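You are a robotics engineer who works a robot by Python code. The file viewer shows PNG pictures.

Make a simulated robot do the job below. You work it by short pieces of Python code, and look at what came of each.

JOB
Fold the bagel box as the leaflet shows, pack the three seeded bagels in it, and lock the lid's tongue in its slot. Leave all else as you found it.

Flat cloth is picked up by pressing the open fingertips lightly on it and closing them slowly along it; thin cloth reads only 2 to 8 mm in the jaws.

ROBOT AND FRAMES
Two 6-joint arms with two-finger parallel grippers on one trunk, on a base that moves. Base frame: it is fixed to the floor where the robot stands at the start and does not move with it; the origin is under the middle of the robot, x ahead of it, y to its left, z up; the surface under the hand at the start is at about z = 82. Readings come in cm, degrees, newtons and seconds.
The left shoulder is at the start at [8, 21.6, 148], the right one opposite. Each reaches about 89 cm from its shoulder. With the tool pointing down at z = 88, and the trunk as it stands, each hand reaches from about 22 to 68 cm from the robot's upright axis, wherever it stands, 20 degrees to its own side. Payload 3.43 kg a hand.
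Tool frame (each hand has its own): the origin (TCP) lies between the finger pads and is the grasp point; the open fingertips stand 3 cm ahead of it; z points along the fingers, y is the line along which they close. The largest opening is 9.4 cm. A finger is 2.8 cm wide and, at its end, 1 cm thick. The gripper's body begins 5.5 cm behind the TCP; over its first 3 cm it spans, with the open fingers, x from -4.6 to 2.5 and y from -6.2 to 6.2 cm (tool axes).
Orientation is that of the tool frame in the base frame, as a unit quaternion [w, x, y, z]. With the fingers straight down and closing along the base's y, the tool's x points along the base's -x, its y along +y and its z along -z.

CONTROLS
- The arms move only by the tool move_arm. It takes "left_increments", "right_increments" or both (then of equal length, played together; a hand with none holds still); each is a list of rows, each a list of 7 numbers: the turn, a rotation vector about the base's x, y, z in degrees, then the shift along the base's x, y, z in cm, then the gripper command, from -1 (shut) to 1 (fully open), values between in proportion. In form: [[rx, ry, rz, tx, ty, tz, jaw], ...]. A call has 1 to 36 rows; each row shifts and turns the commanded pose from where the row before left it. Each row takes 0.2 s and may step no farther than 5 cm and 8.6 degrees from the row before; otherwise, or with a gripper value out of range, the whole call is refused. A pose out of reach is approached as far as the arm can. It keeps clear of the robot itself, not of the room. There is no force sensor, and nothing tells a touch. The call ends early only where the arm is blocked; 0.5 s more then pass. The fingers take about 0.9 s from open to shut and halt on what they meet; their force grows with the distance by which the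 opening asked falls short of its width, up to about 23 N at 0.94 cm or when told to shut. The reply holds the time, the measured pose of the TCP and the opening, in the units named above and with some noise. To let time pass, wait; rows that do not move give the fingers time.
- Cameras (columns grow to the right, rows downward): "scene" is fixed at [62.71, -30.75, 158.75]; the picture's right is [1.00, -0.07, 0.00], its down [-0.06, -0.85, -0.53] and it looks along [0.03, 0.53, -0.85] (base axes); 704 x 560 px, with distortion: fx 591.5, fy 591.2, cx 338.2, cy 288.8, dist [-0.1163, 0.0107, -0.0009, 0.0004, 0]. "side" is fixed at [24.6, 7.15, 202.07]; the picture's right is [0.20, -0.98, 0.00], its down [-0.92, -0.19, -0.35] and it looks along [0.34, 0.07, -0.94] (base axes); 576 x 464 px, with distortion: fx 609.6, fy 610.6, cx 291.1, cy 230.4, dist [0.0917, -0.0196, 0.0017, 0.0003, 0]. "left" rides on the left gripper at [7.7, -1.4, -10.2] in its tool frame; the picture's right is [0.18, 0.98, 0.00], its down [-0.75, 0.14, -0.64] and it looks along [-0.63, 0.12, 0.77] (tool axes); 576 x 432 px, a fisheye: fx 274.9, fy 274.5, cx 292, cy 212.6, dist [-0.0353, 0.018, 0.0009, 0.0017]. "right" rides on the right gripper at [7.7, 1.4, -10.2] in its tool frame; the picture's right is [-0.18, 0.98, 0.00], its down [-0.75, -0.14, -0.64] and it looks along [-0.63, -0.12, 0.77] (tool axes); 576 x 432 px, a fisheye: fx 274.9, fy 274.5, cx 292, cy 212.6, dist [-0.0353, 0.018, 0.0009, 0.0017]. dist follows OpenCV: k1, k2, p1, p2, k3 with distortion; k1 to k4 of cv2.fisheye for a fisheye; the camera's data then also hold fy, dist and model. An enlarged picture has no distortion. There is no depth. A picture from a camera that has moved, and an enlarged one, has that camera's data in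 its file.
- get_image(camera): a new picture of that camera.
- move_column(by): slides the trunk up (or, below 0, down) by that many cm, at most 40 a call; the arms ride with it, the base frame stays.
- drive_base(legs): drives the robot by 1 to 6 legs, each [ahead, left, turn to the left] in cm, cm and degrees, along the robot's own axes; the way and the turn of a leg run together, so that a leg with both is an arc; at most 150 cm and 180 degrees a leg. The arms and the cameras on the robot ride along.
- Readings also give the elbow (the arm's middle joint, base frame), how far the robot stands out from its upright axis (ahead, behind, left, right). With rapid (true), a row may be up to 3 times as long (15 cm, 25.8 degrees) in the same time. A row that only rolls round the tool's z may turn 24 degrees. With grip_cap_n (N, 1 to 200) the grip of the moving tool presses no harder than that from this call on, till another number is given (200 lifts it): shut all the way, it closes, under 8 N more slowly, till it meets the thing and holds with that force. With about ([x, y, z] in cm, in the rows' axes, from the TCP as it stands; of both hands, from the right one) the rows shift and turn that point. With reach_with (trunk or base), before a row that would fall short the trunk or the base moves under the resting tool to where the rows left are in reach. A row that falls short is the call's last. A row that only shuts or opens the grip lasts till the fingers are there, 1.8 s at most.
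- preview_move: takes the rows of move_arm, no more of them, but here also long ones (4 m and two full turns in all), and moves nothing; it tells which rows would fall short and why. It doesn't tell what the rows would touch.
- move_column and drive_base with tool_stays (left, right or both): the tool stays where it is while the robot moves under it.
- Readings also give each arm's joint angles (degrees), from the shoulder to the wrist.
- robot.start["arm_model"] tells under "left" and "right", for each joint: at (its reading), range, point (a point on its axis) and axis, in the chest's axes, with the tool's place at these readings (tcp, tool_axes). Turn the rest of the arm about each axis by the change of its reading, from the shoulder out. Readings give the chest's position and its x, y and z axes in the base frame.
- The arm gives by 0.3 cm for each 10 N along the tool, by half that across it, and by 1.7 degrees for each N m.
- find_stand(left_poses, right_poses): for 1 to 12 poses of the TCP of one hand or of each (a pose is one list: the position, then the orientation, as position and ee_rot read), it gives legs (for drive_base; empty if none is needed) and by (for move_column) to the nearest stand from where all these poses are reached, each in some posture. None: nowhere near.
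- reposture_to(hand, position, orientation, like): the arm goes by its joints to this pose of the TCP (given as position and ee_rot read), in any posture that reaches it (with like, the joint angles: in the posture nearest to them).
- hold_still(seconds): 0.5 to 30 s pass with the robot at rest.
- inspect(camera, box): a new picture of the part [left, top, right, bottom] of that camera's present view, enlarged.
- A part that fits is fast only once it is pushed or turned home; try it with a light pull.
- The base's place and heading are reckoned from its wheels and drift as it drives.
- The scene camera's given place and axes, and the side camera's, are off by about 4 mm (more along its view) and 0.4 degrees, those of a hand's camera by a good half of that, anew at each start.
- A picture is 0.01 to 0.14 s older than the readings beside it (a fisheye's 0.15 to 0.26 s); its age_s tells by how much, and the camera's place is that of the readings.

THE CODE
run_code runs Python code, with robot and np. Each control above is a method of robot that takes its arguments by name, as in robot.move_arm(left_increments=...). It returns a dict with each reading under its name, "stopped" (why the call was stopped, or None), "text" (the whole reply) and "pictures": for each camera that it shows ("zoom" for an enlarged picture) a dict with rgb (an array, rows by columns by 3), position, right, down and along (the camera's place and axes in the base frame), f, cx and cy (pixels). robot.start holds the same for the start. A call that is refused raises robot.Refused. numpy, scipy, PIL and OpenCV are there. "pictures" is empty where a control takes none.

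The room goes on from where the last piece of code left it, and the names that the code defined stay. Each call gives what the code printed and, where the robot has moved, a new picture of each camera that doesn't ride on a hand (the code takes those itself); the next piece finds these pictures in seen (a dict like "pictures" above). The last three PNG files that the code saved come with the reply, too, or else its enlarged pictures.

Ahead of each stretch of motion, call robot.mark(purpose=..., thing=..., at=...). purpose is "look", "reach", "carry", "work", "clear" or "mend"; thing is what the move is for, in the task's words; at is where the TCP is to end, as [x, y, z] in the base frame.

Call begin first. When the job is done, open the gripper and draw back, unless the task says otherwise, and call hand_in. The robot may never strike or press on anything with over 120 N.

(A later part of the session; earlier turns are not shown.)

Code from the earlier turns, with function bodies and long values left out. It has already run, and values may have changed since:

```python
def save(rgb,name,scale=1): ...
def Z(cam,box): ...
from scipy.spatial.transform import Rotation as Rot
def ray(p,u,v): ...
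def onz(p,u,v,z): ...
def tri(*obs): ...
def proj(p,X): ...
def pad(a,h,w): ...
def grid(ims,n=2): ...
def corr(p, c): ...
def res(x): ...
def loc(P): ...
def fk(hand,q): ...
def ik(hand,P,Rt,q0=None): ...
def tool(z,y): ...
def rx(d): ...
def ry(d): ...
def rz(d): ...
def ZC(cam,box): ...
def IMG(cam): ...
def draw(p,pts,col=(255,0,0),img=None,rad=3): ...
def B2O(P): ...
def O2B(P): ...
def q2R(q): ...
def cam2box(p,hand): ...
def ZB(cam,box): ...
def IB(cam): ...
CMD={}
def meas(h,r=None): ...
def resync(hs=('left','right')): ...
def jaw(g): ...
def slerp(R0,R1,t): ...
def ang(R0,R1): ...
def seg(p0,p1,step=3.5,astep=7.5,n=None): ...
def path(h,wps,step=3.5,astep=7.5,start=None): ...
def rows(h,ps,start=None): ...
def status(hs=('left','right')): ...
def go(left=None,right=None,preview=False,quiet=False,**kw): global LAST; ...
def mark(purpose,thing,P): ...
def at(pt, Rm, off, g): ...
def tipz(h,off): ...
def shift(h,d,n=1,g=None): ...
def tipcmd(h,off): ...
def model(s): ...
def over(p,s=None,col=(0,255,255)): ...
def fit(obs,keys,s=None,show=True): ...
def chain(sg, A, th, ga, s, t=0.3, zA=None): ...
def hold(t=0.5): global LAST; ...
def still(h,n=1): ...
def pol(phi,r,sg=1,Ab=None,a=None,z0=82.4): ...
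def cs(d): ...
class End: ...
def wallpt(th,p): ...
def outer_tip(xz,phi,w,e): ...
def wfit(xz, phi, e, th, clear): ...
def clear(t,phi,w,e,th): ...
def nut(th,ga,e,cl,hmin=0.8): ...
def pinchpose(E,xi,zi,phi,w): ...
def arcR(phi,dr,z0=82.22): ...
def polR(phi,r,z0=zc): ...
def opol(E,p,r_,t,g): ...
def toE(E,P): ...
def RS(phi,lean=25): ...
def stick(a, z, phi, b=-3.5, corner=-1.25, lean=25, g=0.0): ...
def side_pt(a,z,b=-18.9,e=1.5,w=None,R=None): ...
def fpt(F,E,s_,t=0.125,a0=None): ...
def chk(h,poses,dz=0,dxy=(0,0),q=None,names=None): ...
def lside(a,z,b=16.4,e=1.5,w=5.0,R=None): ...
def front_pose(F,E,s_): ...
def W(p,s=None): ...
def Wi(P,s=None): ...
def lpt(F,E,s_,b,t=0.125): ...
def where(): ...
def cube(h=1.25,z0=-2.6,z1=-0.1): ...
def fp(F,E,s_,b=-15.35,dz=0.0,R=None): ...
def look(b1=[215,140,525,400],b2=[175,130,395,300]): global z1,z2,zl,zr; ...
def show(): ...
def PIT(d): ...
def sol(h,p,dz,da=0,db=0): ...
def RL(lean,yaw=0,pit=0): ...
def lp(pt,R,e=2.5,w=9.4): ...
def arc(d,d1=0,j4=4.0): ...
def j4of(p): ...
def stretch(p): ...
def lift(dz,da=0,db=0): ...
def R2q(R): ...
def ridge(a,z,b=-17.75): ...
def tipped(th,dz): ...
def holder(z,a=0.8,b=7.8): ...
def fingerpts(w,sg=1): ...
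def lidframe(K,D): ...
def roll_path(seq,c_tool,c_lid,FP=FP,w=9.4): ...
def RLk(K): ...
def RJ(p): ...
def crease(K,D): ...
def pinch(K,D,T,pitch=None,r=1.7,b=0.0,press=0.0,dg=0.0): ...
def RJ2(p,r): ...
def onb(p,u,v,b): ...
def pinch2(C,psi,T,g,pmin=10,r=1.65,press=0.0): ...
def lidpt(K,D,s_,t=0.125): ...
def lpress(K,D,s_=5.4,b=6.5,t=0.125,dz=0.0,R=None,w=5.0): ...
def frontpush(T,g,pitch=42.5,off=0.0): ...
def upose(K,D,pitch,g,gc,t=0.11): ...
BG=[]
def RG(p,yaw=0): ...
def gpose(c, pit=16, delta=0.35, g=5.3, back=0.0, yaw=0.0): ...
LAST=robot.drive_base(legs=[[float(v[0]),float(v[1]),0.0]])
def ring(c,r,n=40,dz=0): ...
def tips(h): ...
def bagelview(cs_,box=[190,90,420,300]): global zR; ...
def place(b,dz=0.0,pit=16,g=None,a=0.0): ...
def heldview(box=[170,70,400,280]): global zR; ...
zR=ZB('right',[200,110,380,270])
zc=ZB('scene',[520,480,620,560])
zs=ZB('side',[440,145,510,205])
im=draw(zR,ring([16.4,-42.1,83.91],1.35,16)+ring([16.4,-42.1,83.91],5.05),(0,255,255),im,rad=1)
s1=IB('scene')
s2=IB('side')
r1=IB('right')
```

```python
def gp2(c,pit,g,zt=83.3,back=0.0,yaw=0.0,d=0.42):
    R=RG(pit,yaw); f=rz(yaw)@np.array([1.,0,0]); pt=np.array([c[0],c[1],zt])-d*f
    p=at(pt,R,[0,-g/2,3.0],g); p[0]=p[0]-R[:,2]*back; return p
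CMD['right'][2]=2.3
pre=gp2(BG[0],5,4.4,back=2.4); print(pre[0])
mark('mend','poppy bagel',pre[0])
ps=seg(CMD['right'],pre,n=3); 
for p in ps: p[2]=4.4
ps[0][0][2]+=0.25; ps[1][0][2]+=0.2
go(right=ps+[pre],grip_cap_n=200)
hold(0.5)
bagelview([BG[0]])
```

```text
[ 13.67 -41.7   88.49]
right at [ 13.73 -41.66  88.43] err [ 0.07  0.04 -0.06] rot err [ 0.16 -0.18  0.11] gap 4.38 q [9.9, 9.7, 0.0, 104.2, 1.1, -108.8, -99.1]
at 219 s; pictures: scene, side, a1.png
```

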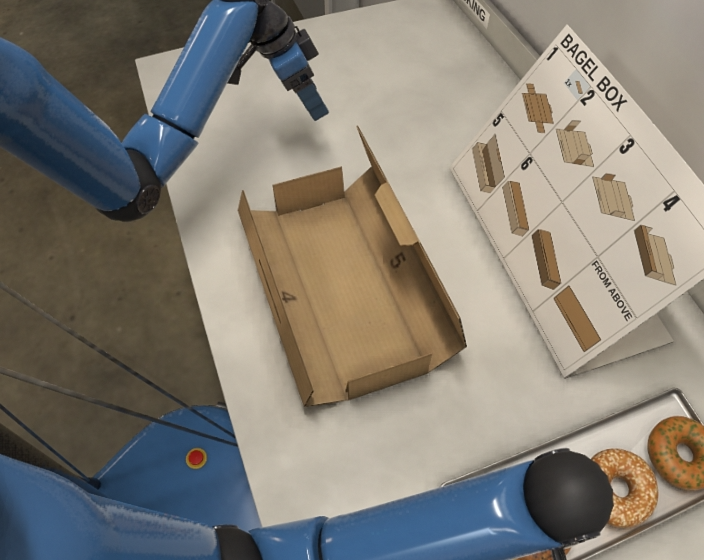

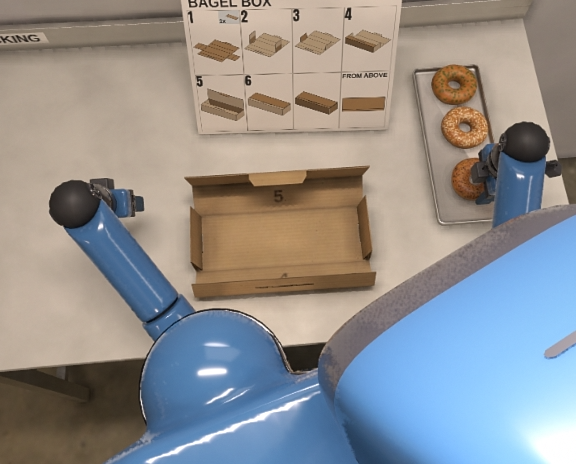

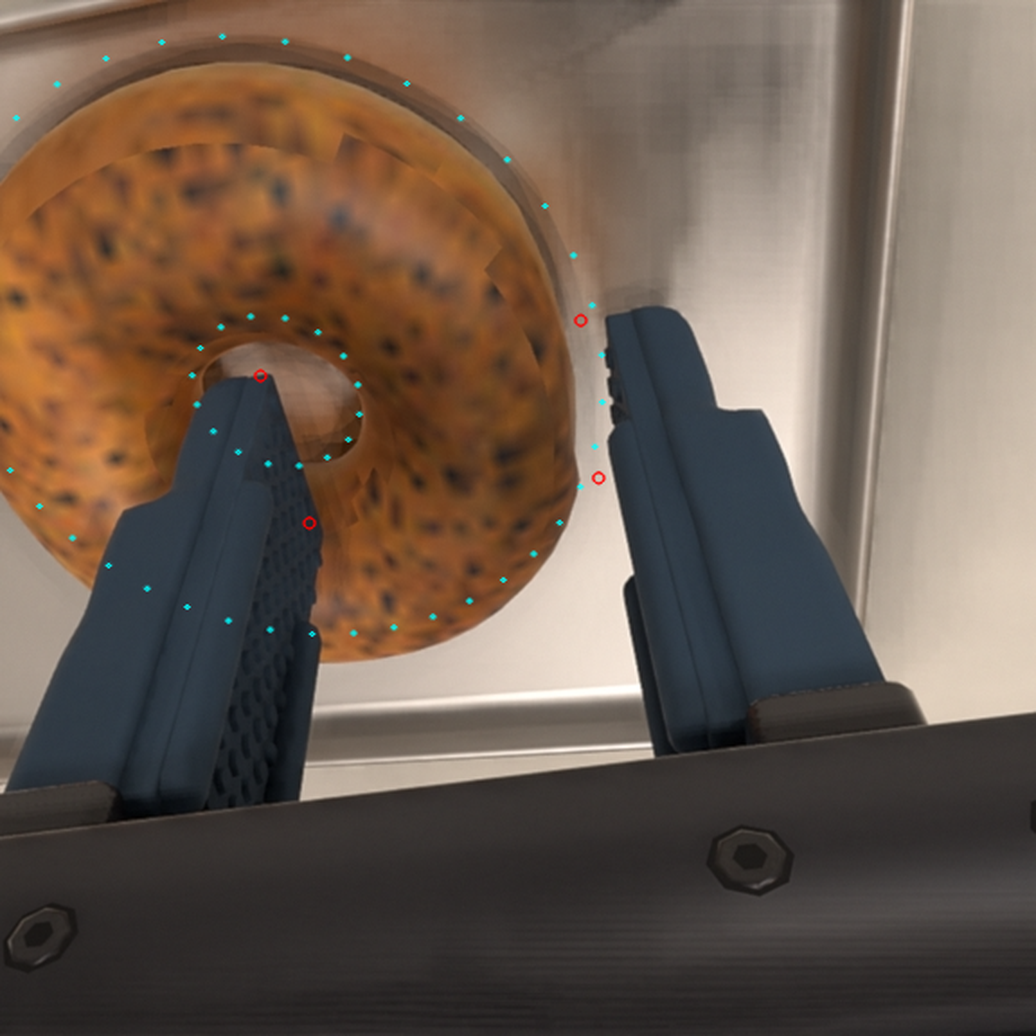

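```python
BG[0]=np.array([16.85,-41.92,83.9])
gp=gp2(BG[0],5,4.4,zt=83.25); 
mark('reach','poppy bagel',gp[0])
mid=gp2(BG[0],5,4.4,zt=83.25,back=1.6)
go(right=[mid]+seg(mid,gp,n=3))
hold(0.5)
bagelview([BG[0]]); print(np.array(tips('right')))
```

```text
right at [ 13.87 -41.88  86.43] err [-0.11  0.04  0.38] rot err [ 0.02 -1.14  0.19] gap 4.37 q [10.3, 9.2, 0.0, 101.0, 1.3, -104.4, -99.6]
[[ 16.35 -40.64  83.65]
 [ 12.   -40.65  83.19]
 [ 16.36 -43.14  83.65]
 [ 12.   -43.15  83.18]]
at 221 s; pictures: scene, side, a1.png
```

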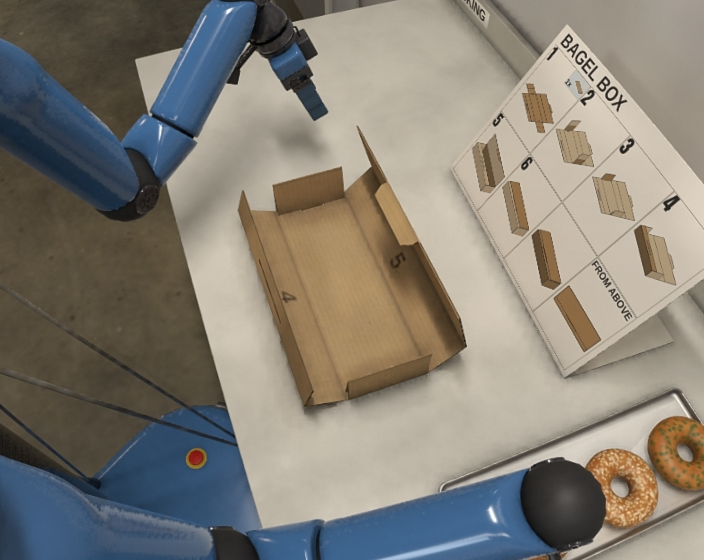

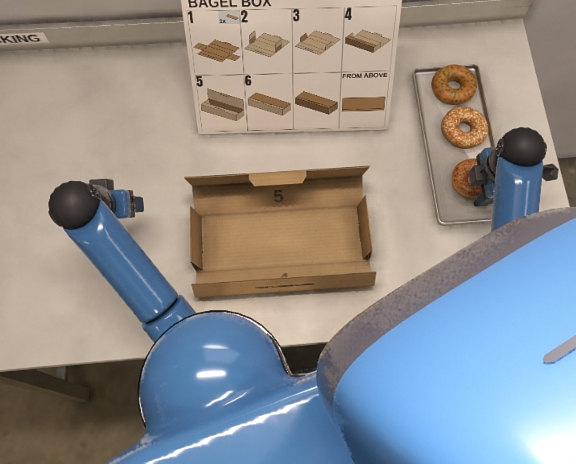

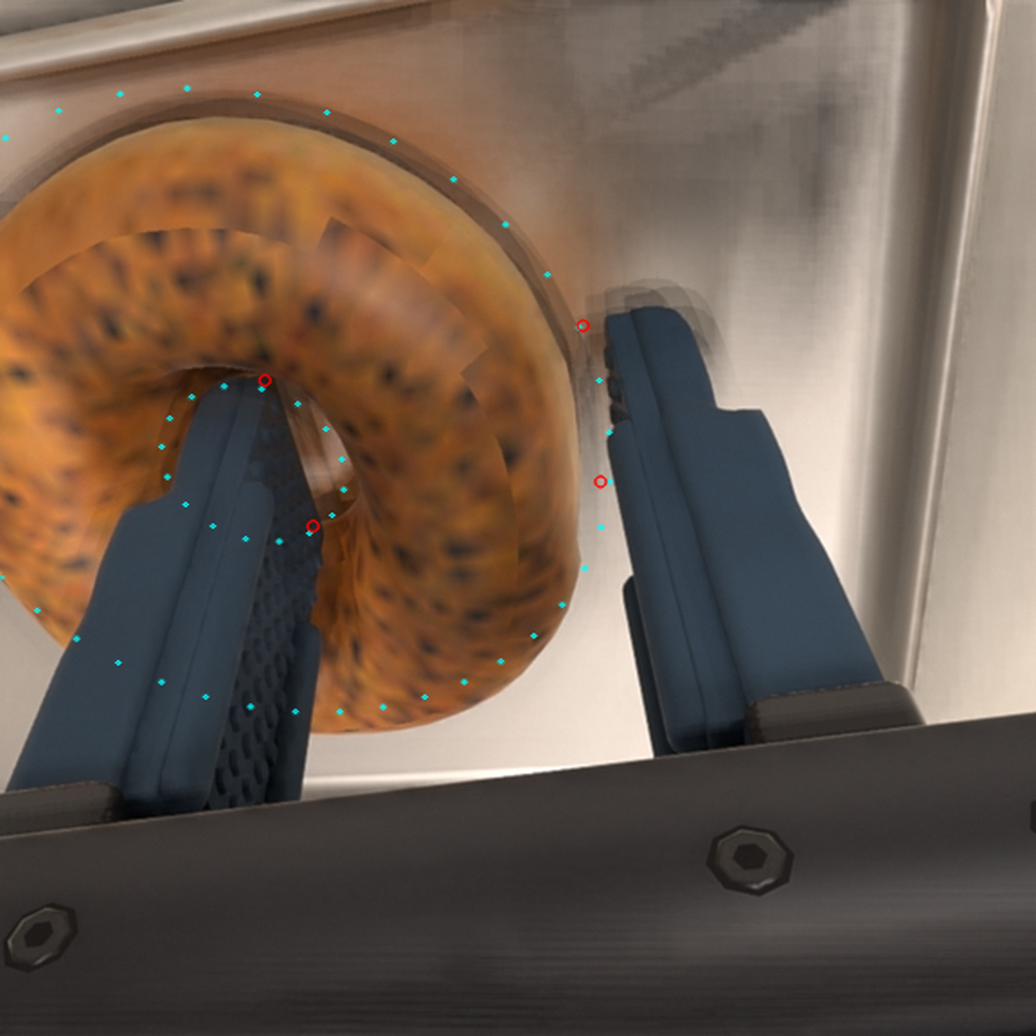

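```python
za=ZB('right',[215,150,295,230]); zb=ZB('right',[300,130,380,210])
save(grid([za['rgb'],zb['rgb']]),'a1.png',1.3)
zs=ZB('side',[440,140,530,230]); save(zs['rgb'],'a2.png',1.5)
rr=robot.get_image(camera='right'); print(rr['text'][:700])
```

```text
taken
at 221 s; pictures: a1.png, a2.png
```

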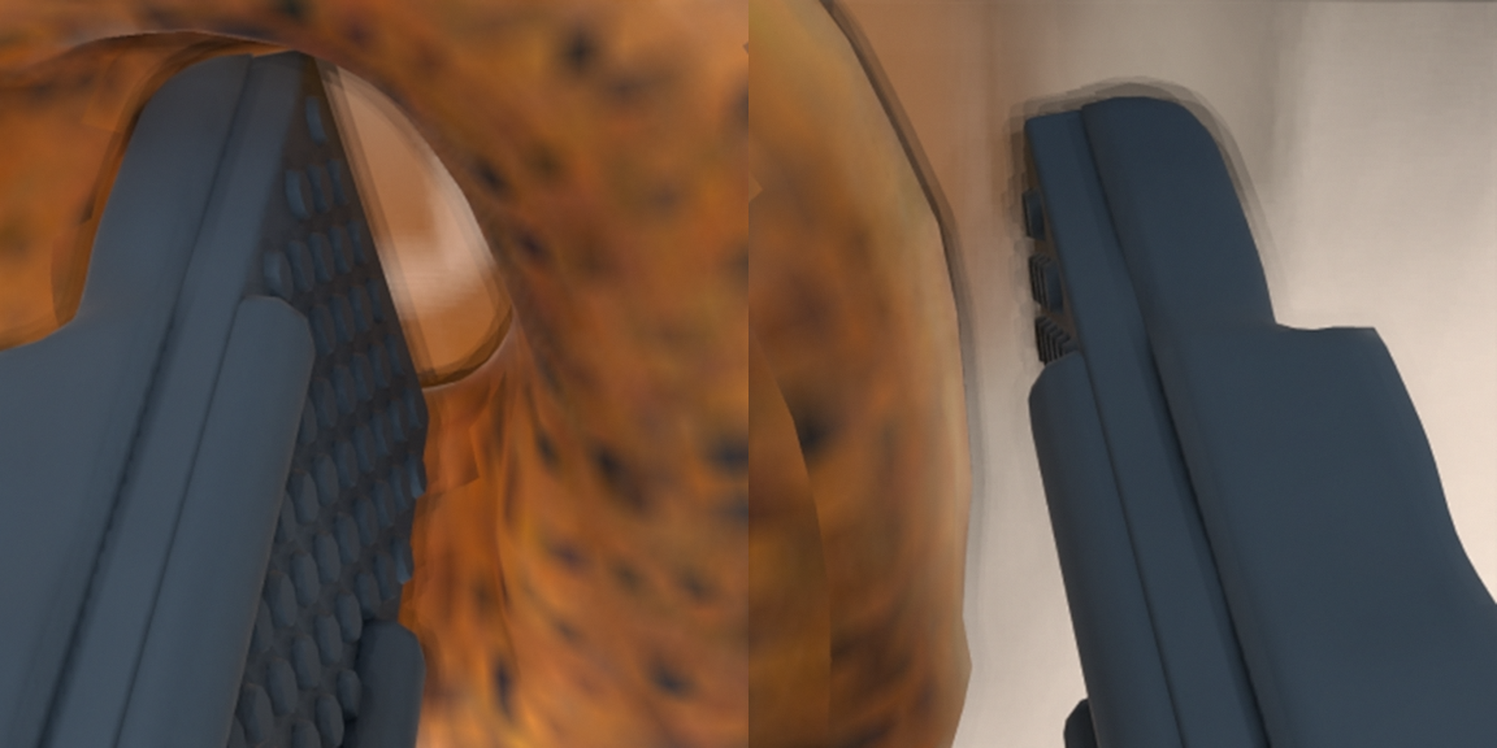

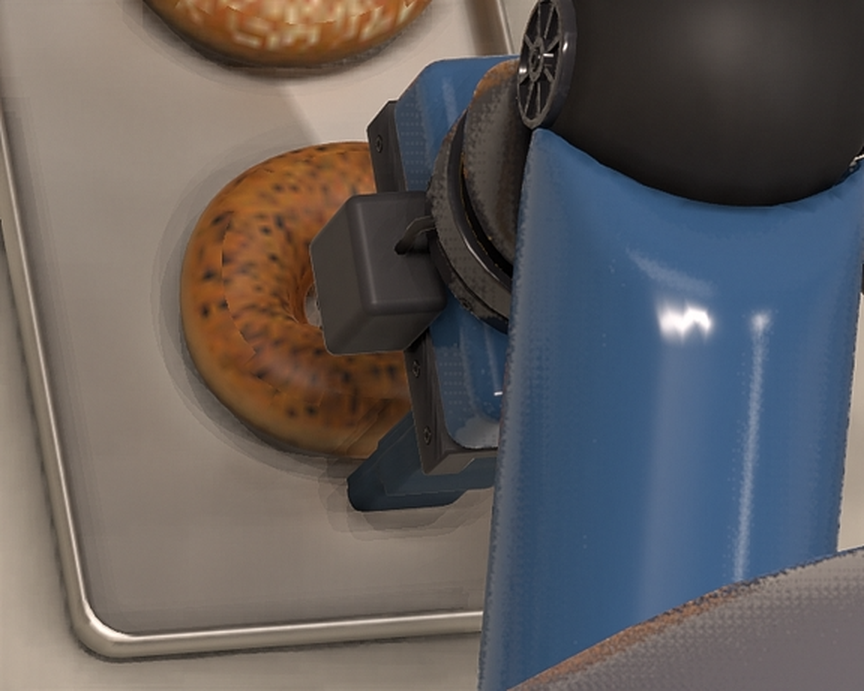

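```python
BG[0]=np.array([16.85,-41.66,83.9])
gp=gp2(BG[0],5,4.4,zt=83.35)
mark('mend','poppy bagel',gp[0])
p1=[CMD['right'][0]+[0,0.1,0.7],gp[1],4.4]; p2=[gp[0]+[0,0,0.6],gp[1],4.4]
go(right=[p1,p2]+seg(p2,gp,n=2))
hold(0.5); status(['right'])
bagelview([BG[0]]); print(np.array(tips('right')))
```

```text
right at [ 13.98 -41.76  86.55] err [ 0.01 -0.1   0.4 ] rot err [ 0.08 -0.82 -0.06] gap 4.38 q [9.9, 9.3, 0.0, 101.1, 1.0, -104.7, -99.1]
right at [ 14.   -41.75  86.55] err [ 0.02 -0.09  0.4 ] rot err [ 0.05 -0.99  0.03] gap 4.39 q [9.9, 9.3, 0.0, 101.1, 1.0, -104.7, -99.1]
[[ 16.49 -40.49  83.8 ]
 [ 12.13 -40.49  83.34]
 [ 16.5  -42.99  83.79]
 [ 12.13 -42.99  83.34]]
at 222 s; pictures: scene, side, a1.png
```

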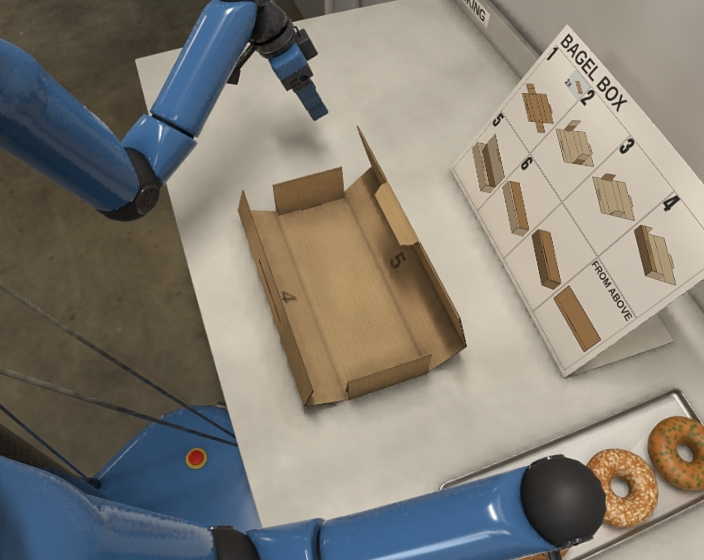

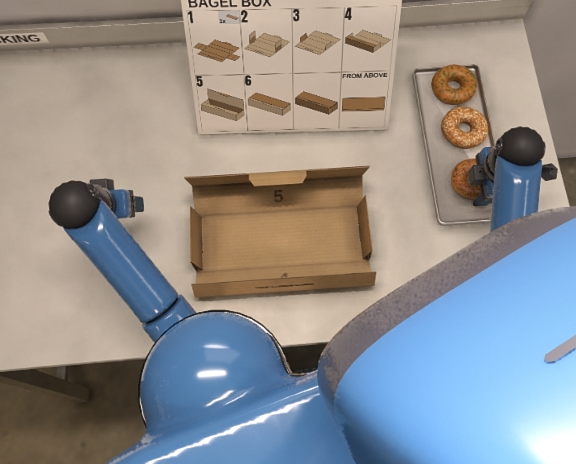

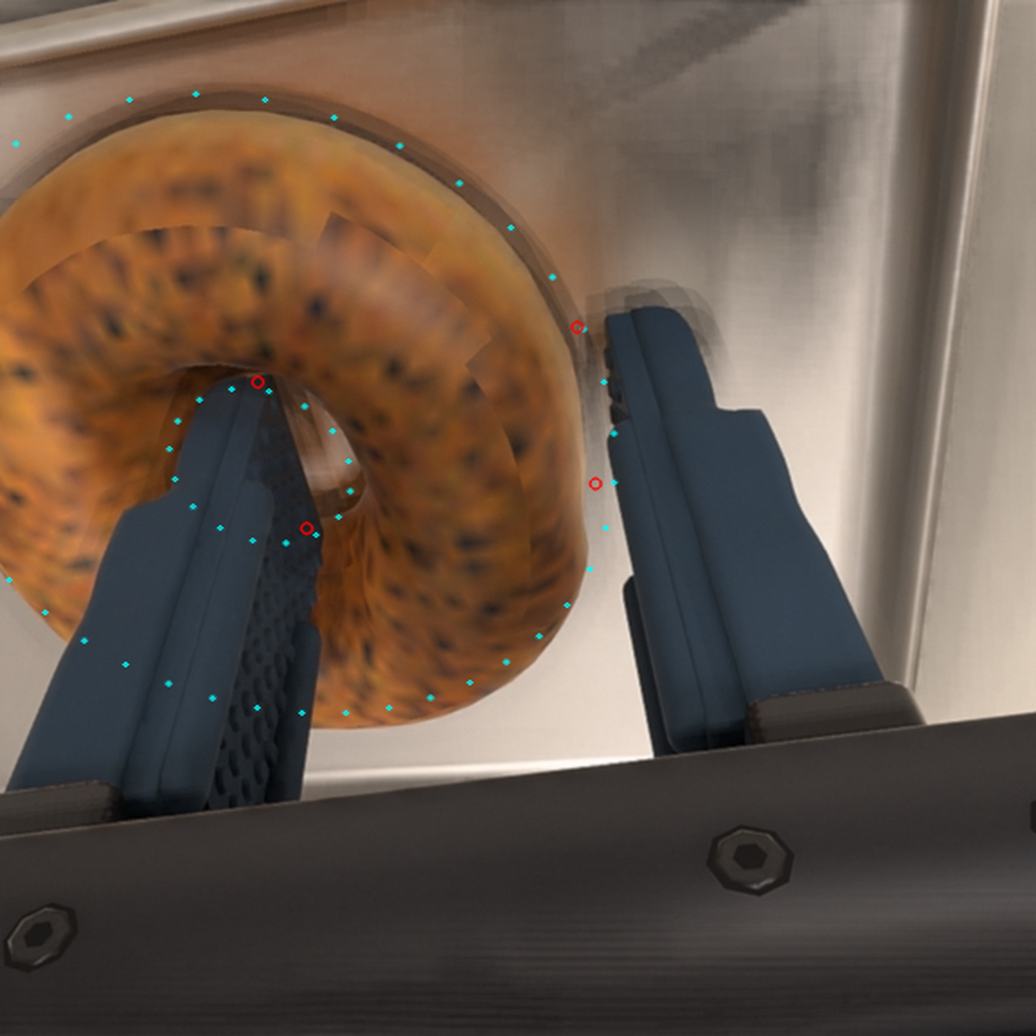

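```python
qf=np.array([9.9, 9.7, 0.0, 104.2, 1.1, -108.8, -99.1]); qn=np.array(LAST['right_joint angles'])
pf,Rf,_=fk('right',qf); pn,Rn,_=fk('right',qn)
print('fk delta',pn-pf,'cmd delta',CMD['right'][0]-pre[0], 'rot',np.degrees(Rot.from_matrix(Rn@Rf.T).as_rotvec()))
q,e=ik('right',pf+CMD['right'][0]-pre[0],Rf,qf); print(q.round(2),e, (qn-q).round(2))
print(LAST['text'])
print(pf)
```

```text
fk delta [ 0.48 -0.11 -1.93] cmd delta [ 0.31  0.04 -2.34] rot [-0.17 -0.58 -0.11]
[   9.77    9.19    0.    100.52    1.06 -104.61  -99.06] 3.7304329189839275e-14 [ 0.13  0.11  0.    0.58 -0.06 -0.09 -0.04]
time: 222.3
left_position: [62.22, 48.27, 94.42]
left_ee_rot: [0.196, -0.131, 0.972, -0.006]
left_finger_gap: 6.04
left_joint angles: [35.9, 12.8, 0.0, 108.7, 16.7, -105.0, -30.4]
left_elbow: [36.55, 24.55, 99.78]
right_position: [84.26, -20.84, 86.55]
right_ee_rot: [-0.042, 0.798, -0.6, 0.031]
right_finger_gap: 4.39
right_joint angles: [9.9, 9.3, 0.0, 101.1, 1.0, -104.7, -99.1]
right_elbow: [51.74, -25.02, 99.27]
trunk travel left (down, up): [-67.6, 16.4]
robot x, y, heading: [28.1, -7.99, 16.7]
stands out: [54.2, 39.5, 50.9, 39.0]
chest position: [28.19, -7.73, 134.39]
chest axes: [[0.9583, 0.2859, 0.0008], [-0.2859, 0.9583, -0.0003], [-0.0009, 0.0, 1.0]]
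[ 49.51 -28.43 -46.01]
at 222 s; pictures: none, as the robot has not moved
```

```python
mark('reach','poppy bagel',CMD['right'][0]+[0,0,0.3])
go(right=shift('right',[0,0,0.3],n=1,g=3.9)+[[CMD['right'][0]+[0,0,0.3],CMD['right'][1],3.3]]*2)
hold(0.5); status(['right'])
bagelview([BG[0]])
```

```text
right at [ 14.28 -41.73  86.62] err [ 0.31 -0.07  0.17] rot err [ 0.24 -0.84 -0.05] gap 3.38 q [10.0, 9.6, 0.0, 101.1, 1.2, -105.0, -99.0]
right at [ 14.28 -41.74  86.61] err [ 0.3  -0.08  0.16] rot err [ 0.24 -0.85 -0.12] gap 3.38 q [10.0, 9.6, 0.0, 101.0, 1.2, -105.0, -99.0]
at 224 s; pictures: scene, side, a1.png
```

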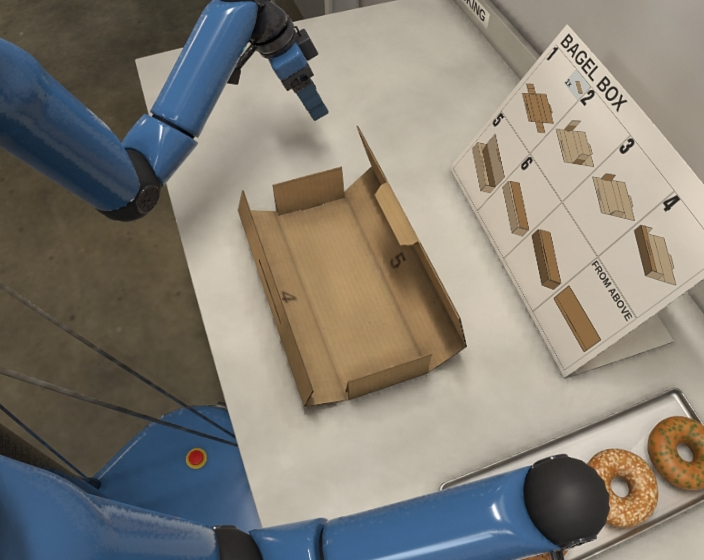

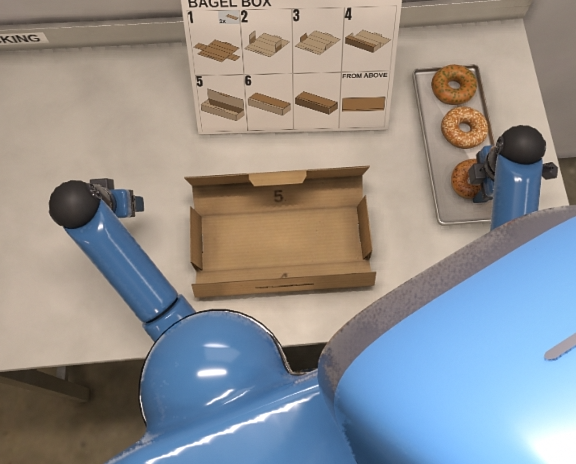

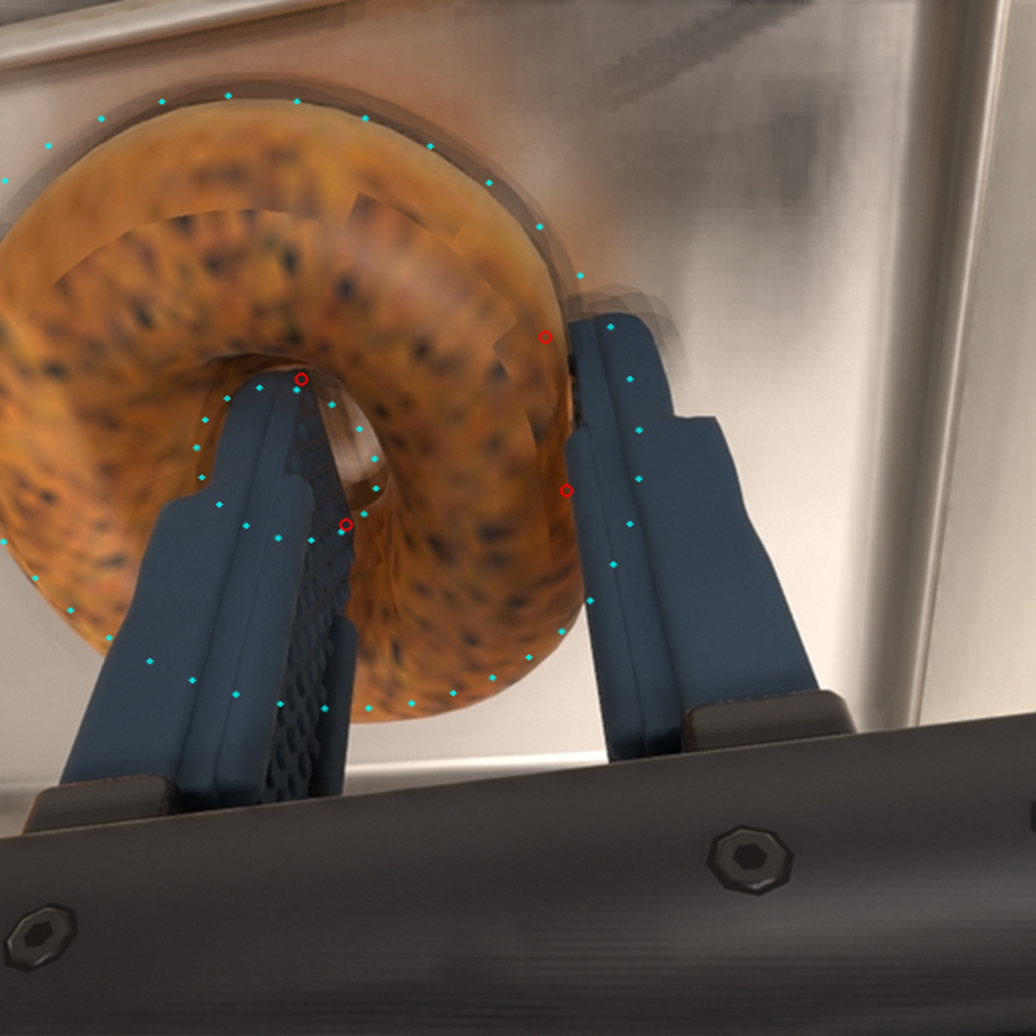

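```python
mark('carry','poppy bagel',CMD['right'][0]+[0,0,2.5])
c=CMD['right']
p1=[c[0]+[0.15,0,0.15],c[1],2.8]
go(right=[p1,p1,p1])
go(right=shift('right',[0,0,2.2],n=3))
hold(0.5); status(['right'])
bagelview([BG[0]+[0,0,2.2]])
```

```text
right at [ 14.36 -41.73  86.85] err [ 0.23 -0.07  0.25] rot err [ 0.19 -0.76 -0.38] gap 2.97 q [9.9, 9.8, 0.0, 101.1, 1.2, -105.2, -98.7]
right at [ 14.14 -41.64  88.56] err [ 0.02  0.02 -0.24] rot err [ 0.48 -0.39 -0.2 ] gap 2.97 q [9.9, 10.7, 0.0, 103.3, 1.3, -108.8, -98.7]
right at [ 14.14 -41.65  88.53] err [ 0.01  0.01 -0.27] rot err [ 0.41 -0.3  -0.21] gap 2.97 q [9.9, 10.7, 0.0, 103.3, 1.3, -108.9, -98.7]
at 227 s; pictures: scene, side, a1.png
```

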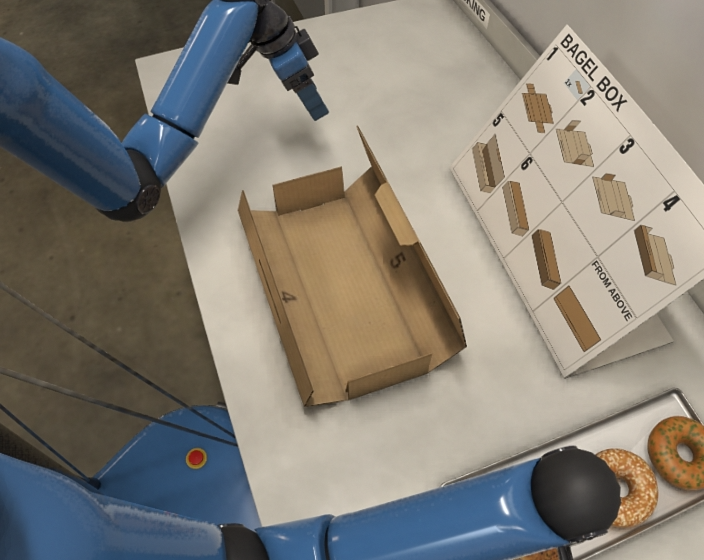

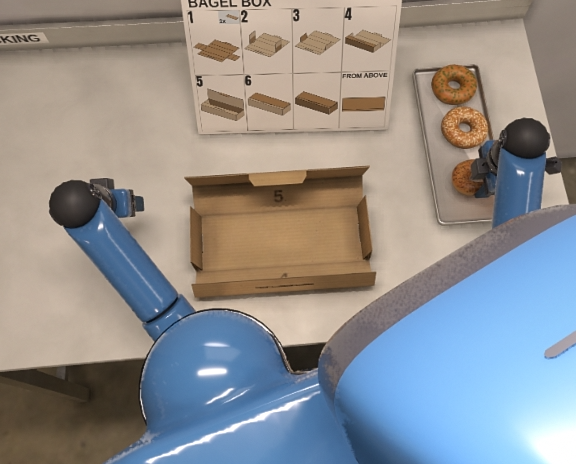

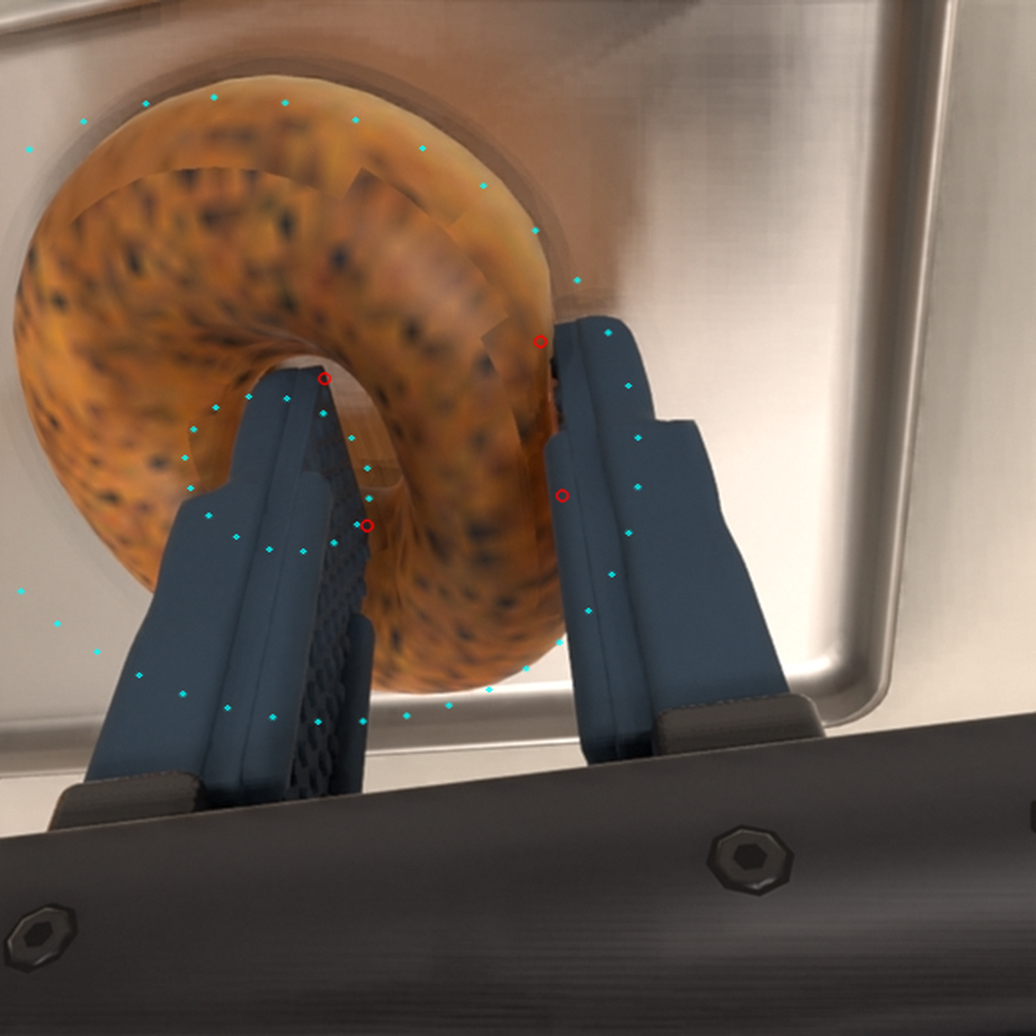

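```python
za=ZB('right',[225,140,325,240]); zs=ZB('side',[440,140,520,220]); zc=ZB('scene',[480,480,640,560]); zl=IB('left')
save(grid([za['rgb'],zs['rgb']]),'a1.png',1.3); save(zc['rgb'],'a2.png'); save(IB('right')['rgb'],'a3.png',1.6)
qn=np.array(LAST['right_joint angles']); pn,Rn,_=fk('right',qn)
print('fk delta',pn-pf,'cmd delta',CMD['right'][0]-pre[0], 'rot',np.degrees(Rot.from_matrix(Rn@Rf.T).as_rotvec()))
```

```text
fk delta [ 0.6  -0.04  0.23] cmd delta [0.46 0.04 0.31] rot [ 0.22 -0.03 -0.32]
at 227 s; pictures: a1.png, a2.png, a3.png
```

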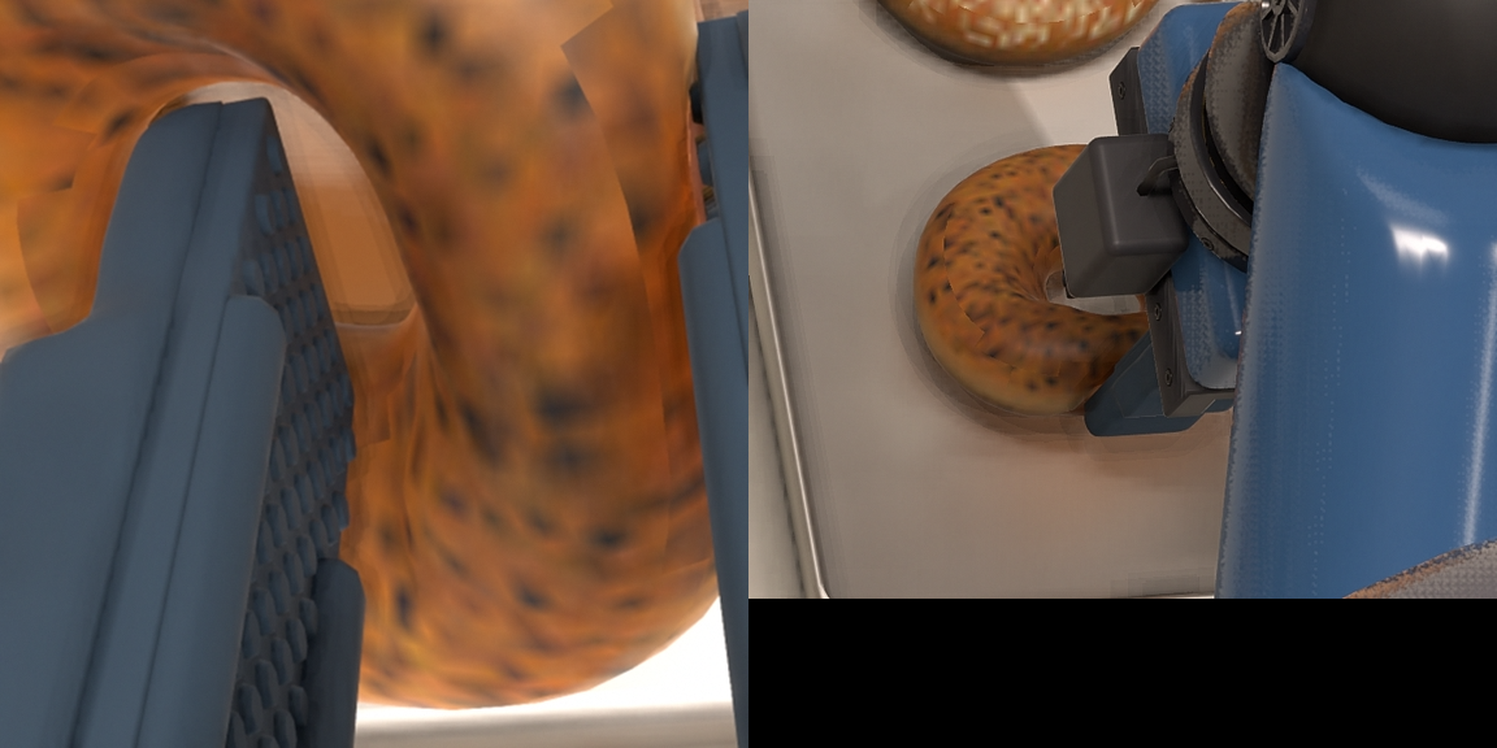

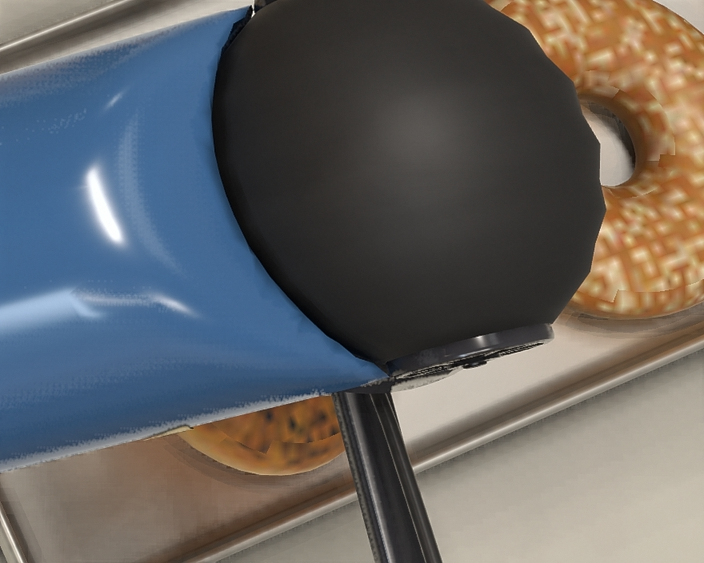

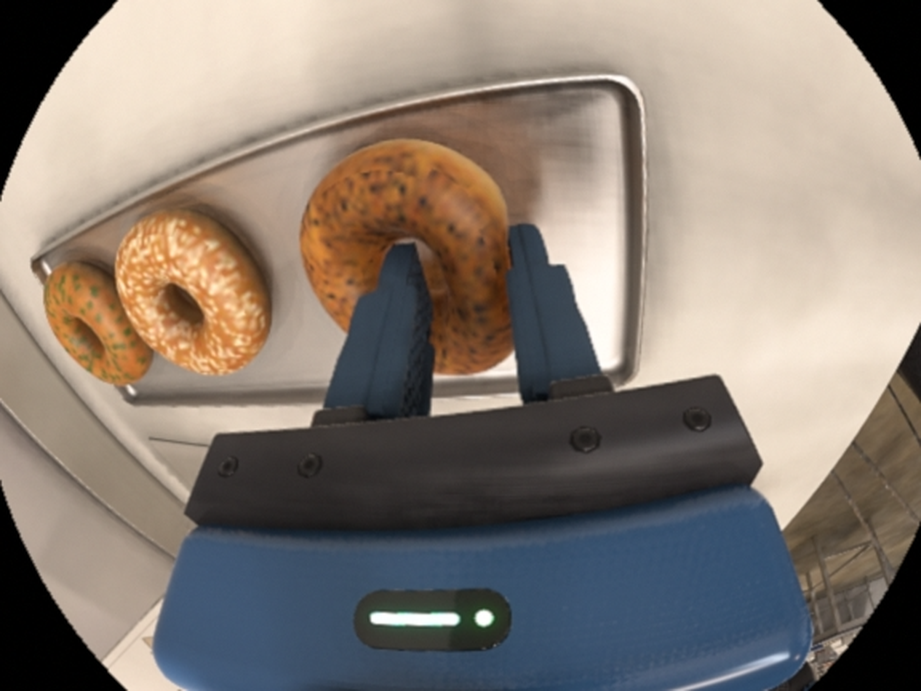

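```python
c=CMD['right']
p1=[c[0]+[0,0,-1.6],c[1],2.8]; p2=[c[0]+[-0.2,0,-1.3],c[1],4.4]
mark('mend','poppy bagel',p2[0])
go(right=seg(c,p1,n=3)+seg(p1,p2,n=3)+[p2])
hold(0.5); status(['right'])
bagelview([BG[0]]); print(np.array(tips('right')))
za=ZB('right',[215,140,315,240]); save(za['rgb'],'a2.png',1.5)
```

```text
right at [ 13.88 -41.62  87.41] err [-0.05  0.04 -0.09] rot err [ 0.41 -0.3  -0.21] gap 4.42 q [9.9, 9.8, 0.0, 102.3, 1.3, -107.0, -98.8]
right at [ 13.89 -41.62  87.42] err [-0.04  0.04 -0.08] rot err [ 0.41 -0.3  -0.21] gap 4.42 q [9.9, 9.8, 0.0, 102.2, 1.3, -107.0, -98.8]
[[ 16.37 -40.36  84.65]
 [ 11.97 -40.34  84.24]
 [ 16.36 -42.86  84.63]
 [ 11.96 -42.84  84.22]]
at 229 s; pictures: scene, side, a1.png, a2.png
```

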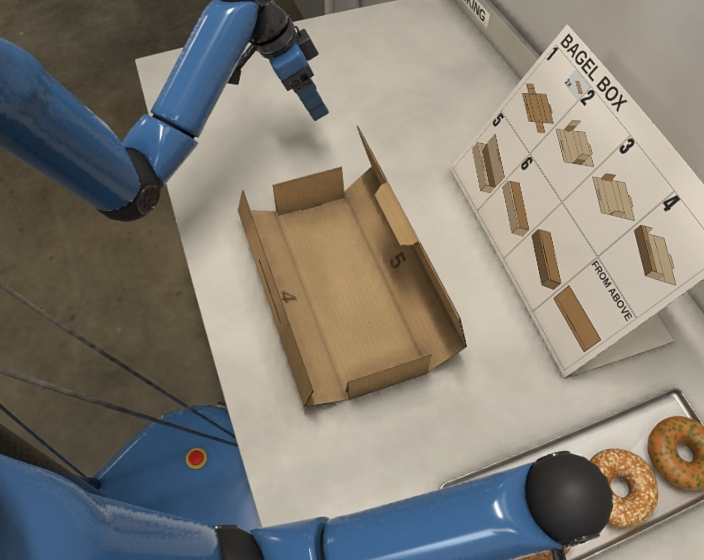

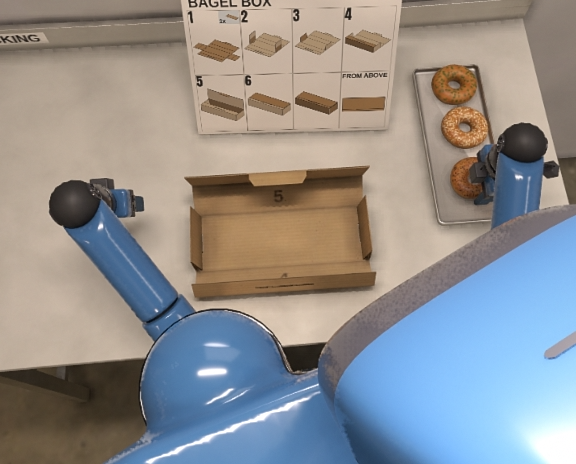

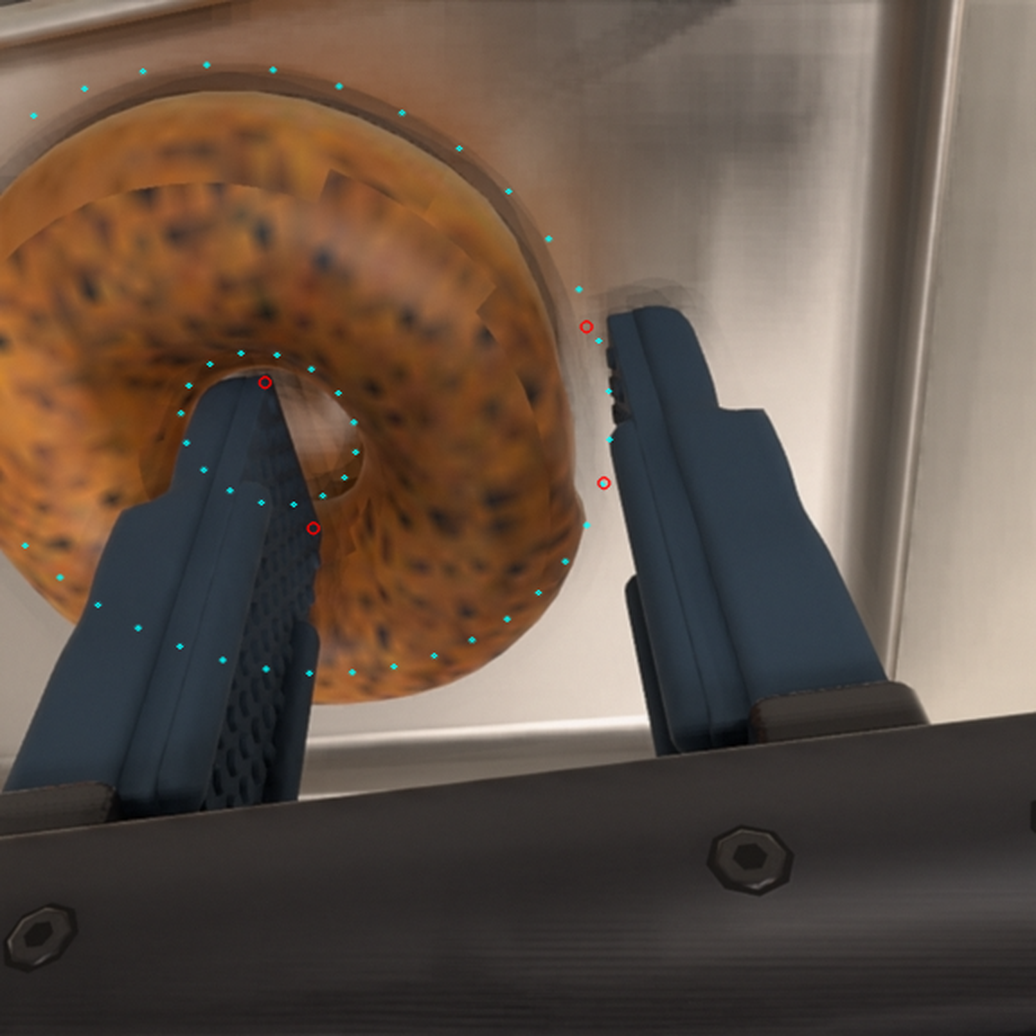

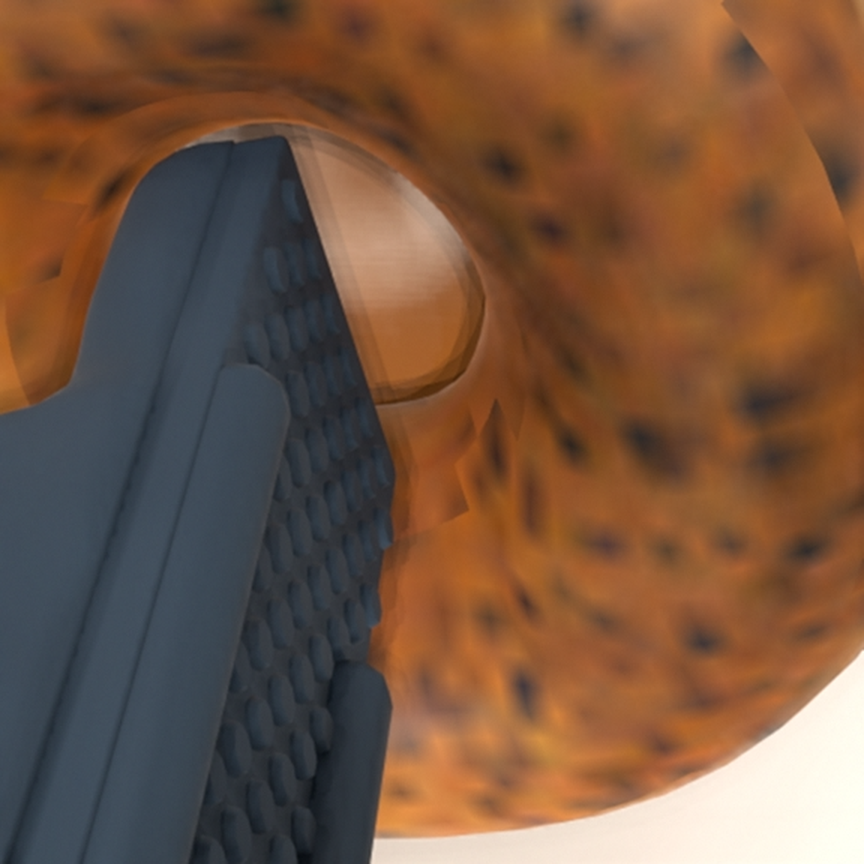

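```python
def fkerr(h='right'):
    pn,Rn,_=fk(h,np.array(LAST[h+'_joint angles'])); return pn-pf-(CMD[h][0]-pre[0])
print(fkerr())
BG[0]=np.array([16.85,-41.5,83.9])
gp=gp2(BG[0],5,4.4,zt=83.1); mid=gp2(BG[0],5,4.4,zt=83.1,back=1.4)
mark('reach','poppy bagel',gp[0])
go(right=[mid]+seg(mid,gp,n=4))
hold(0.5); status(['right']); print(fkerr())
bagelview([BG[0]]); print(np.array(tips('right')))
za=ZB('right',[215,140,315,240]); save(za['rgb'],'a2.png',1.5)
```

```text
[ 0.07 -0.02 -0.01]
right at [ 14.04 -41.47  86.49] err [0.06 0.03 0.59] rot err [ 0.22 -1.01 -0.12] gap 4.43 q [9.7, 9.3, 0.0, 100.8, 1.2, -104.3, -98.6]
right at [ 14.05 -41.48  86.51] err [0.07 0.02 0.61] rot err [ 0.29 -1.1  -0.12] gap 4.43 q [9.8, 9.2, 0.0, 100.9, 1.3, -104.3, -98.6]
[ 0.21 -0.14  0.49]
[[ 16.57 -40.22  83.77]
 [ 12.16 -40.21  83.3 ]
 [ 16.56 -42.72  83.76]
 [ 12.16 -42.71  83.29]]
at 231 s; pictures: scene, side, a1.png, a2.png
```

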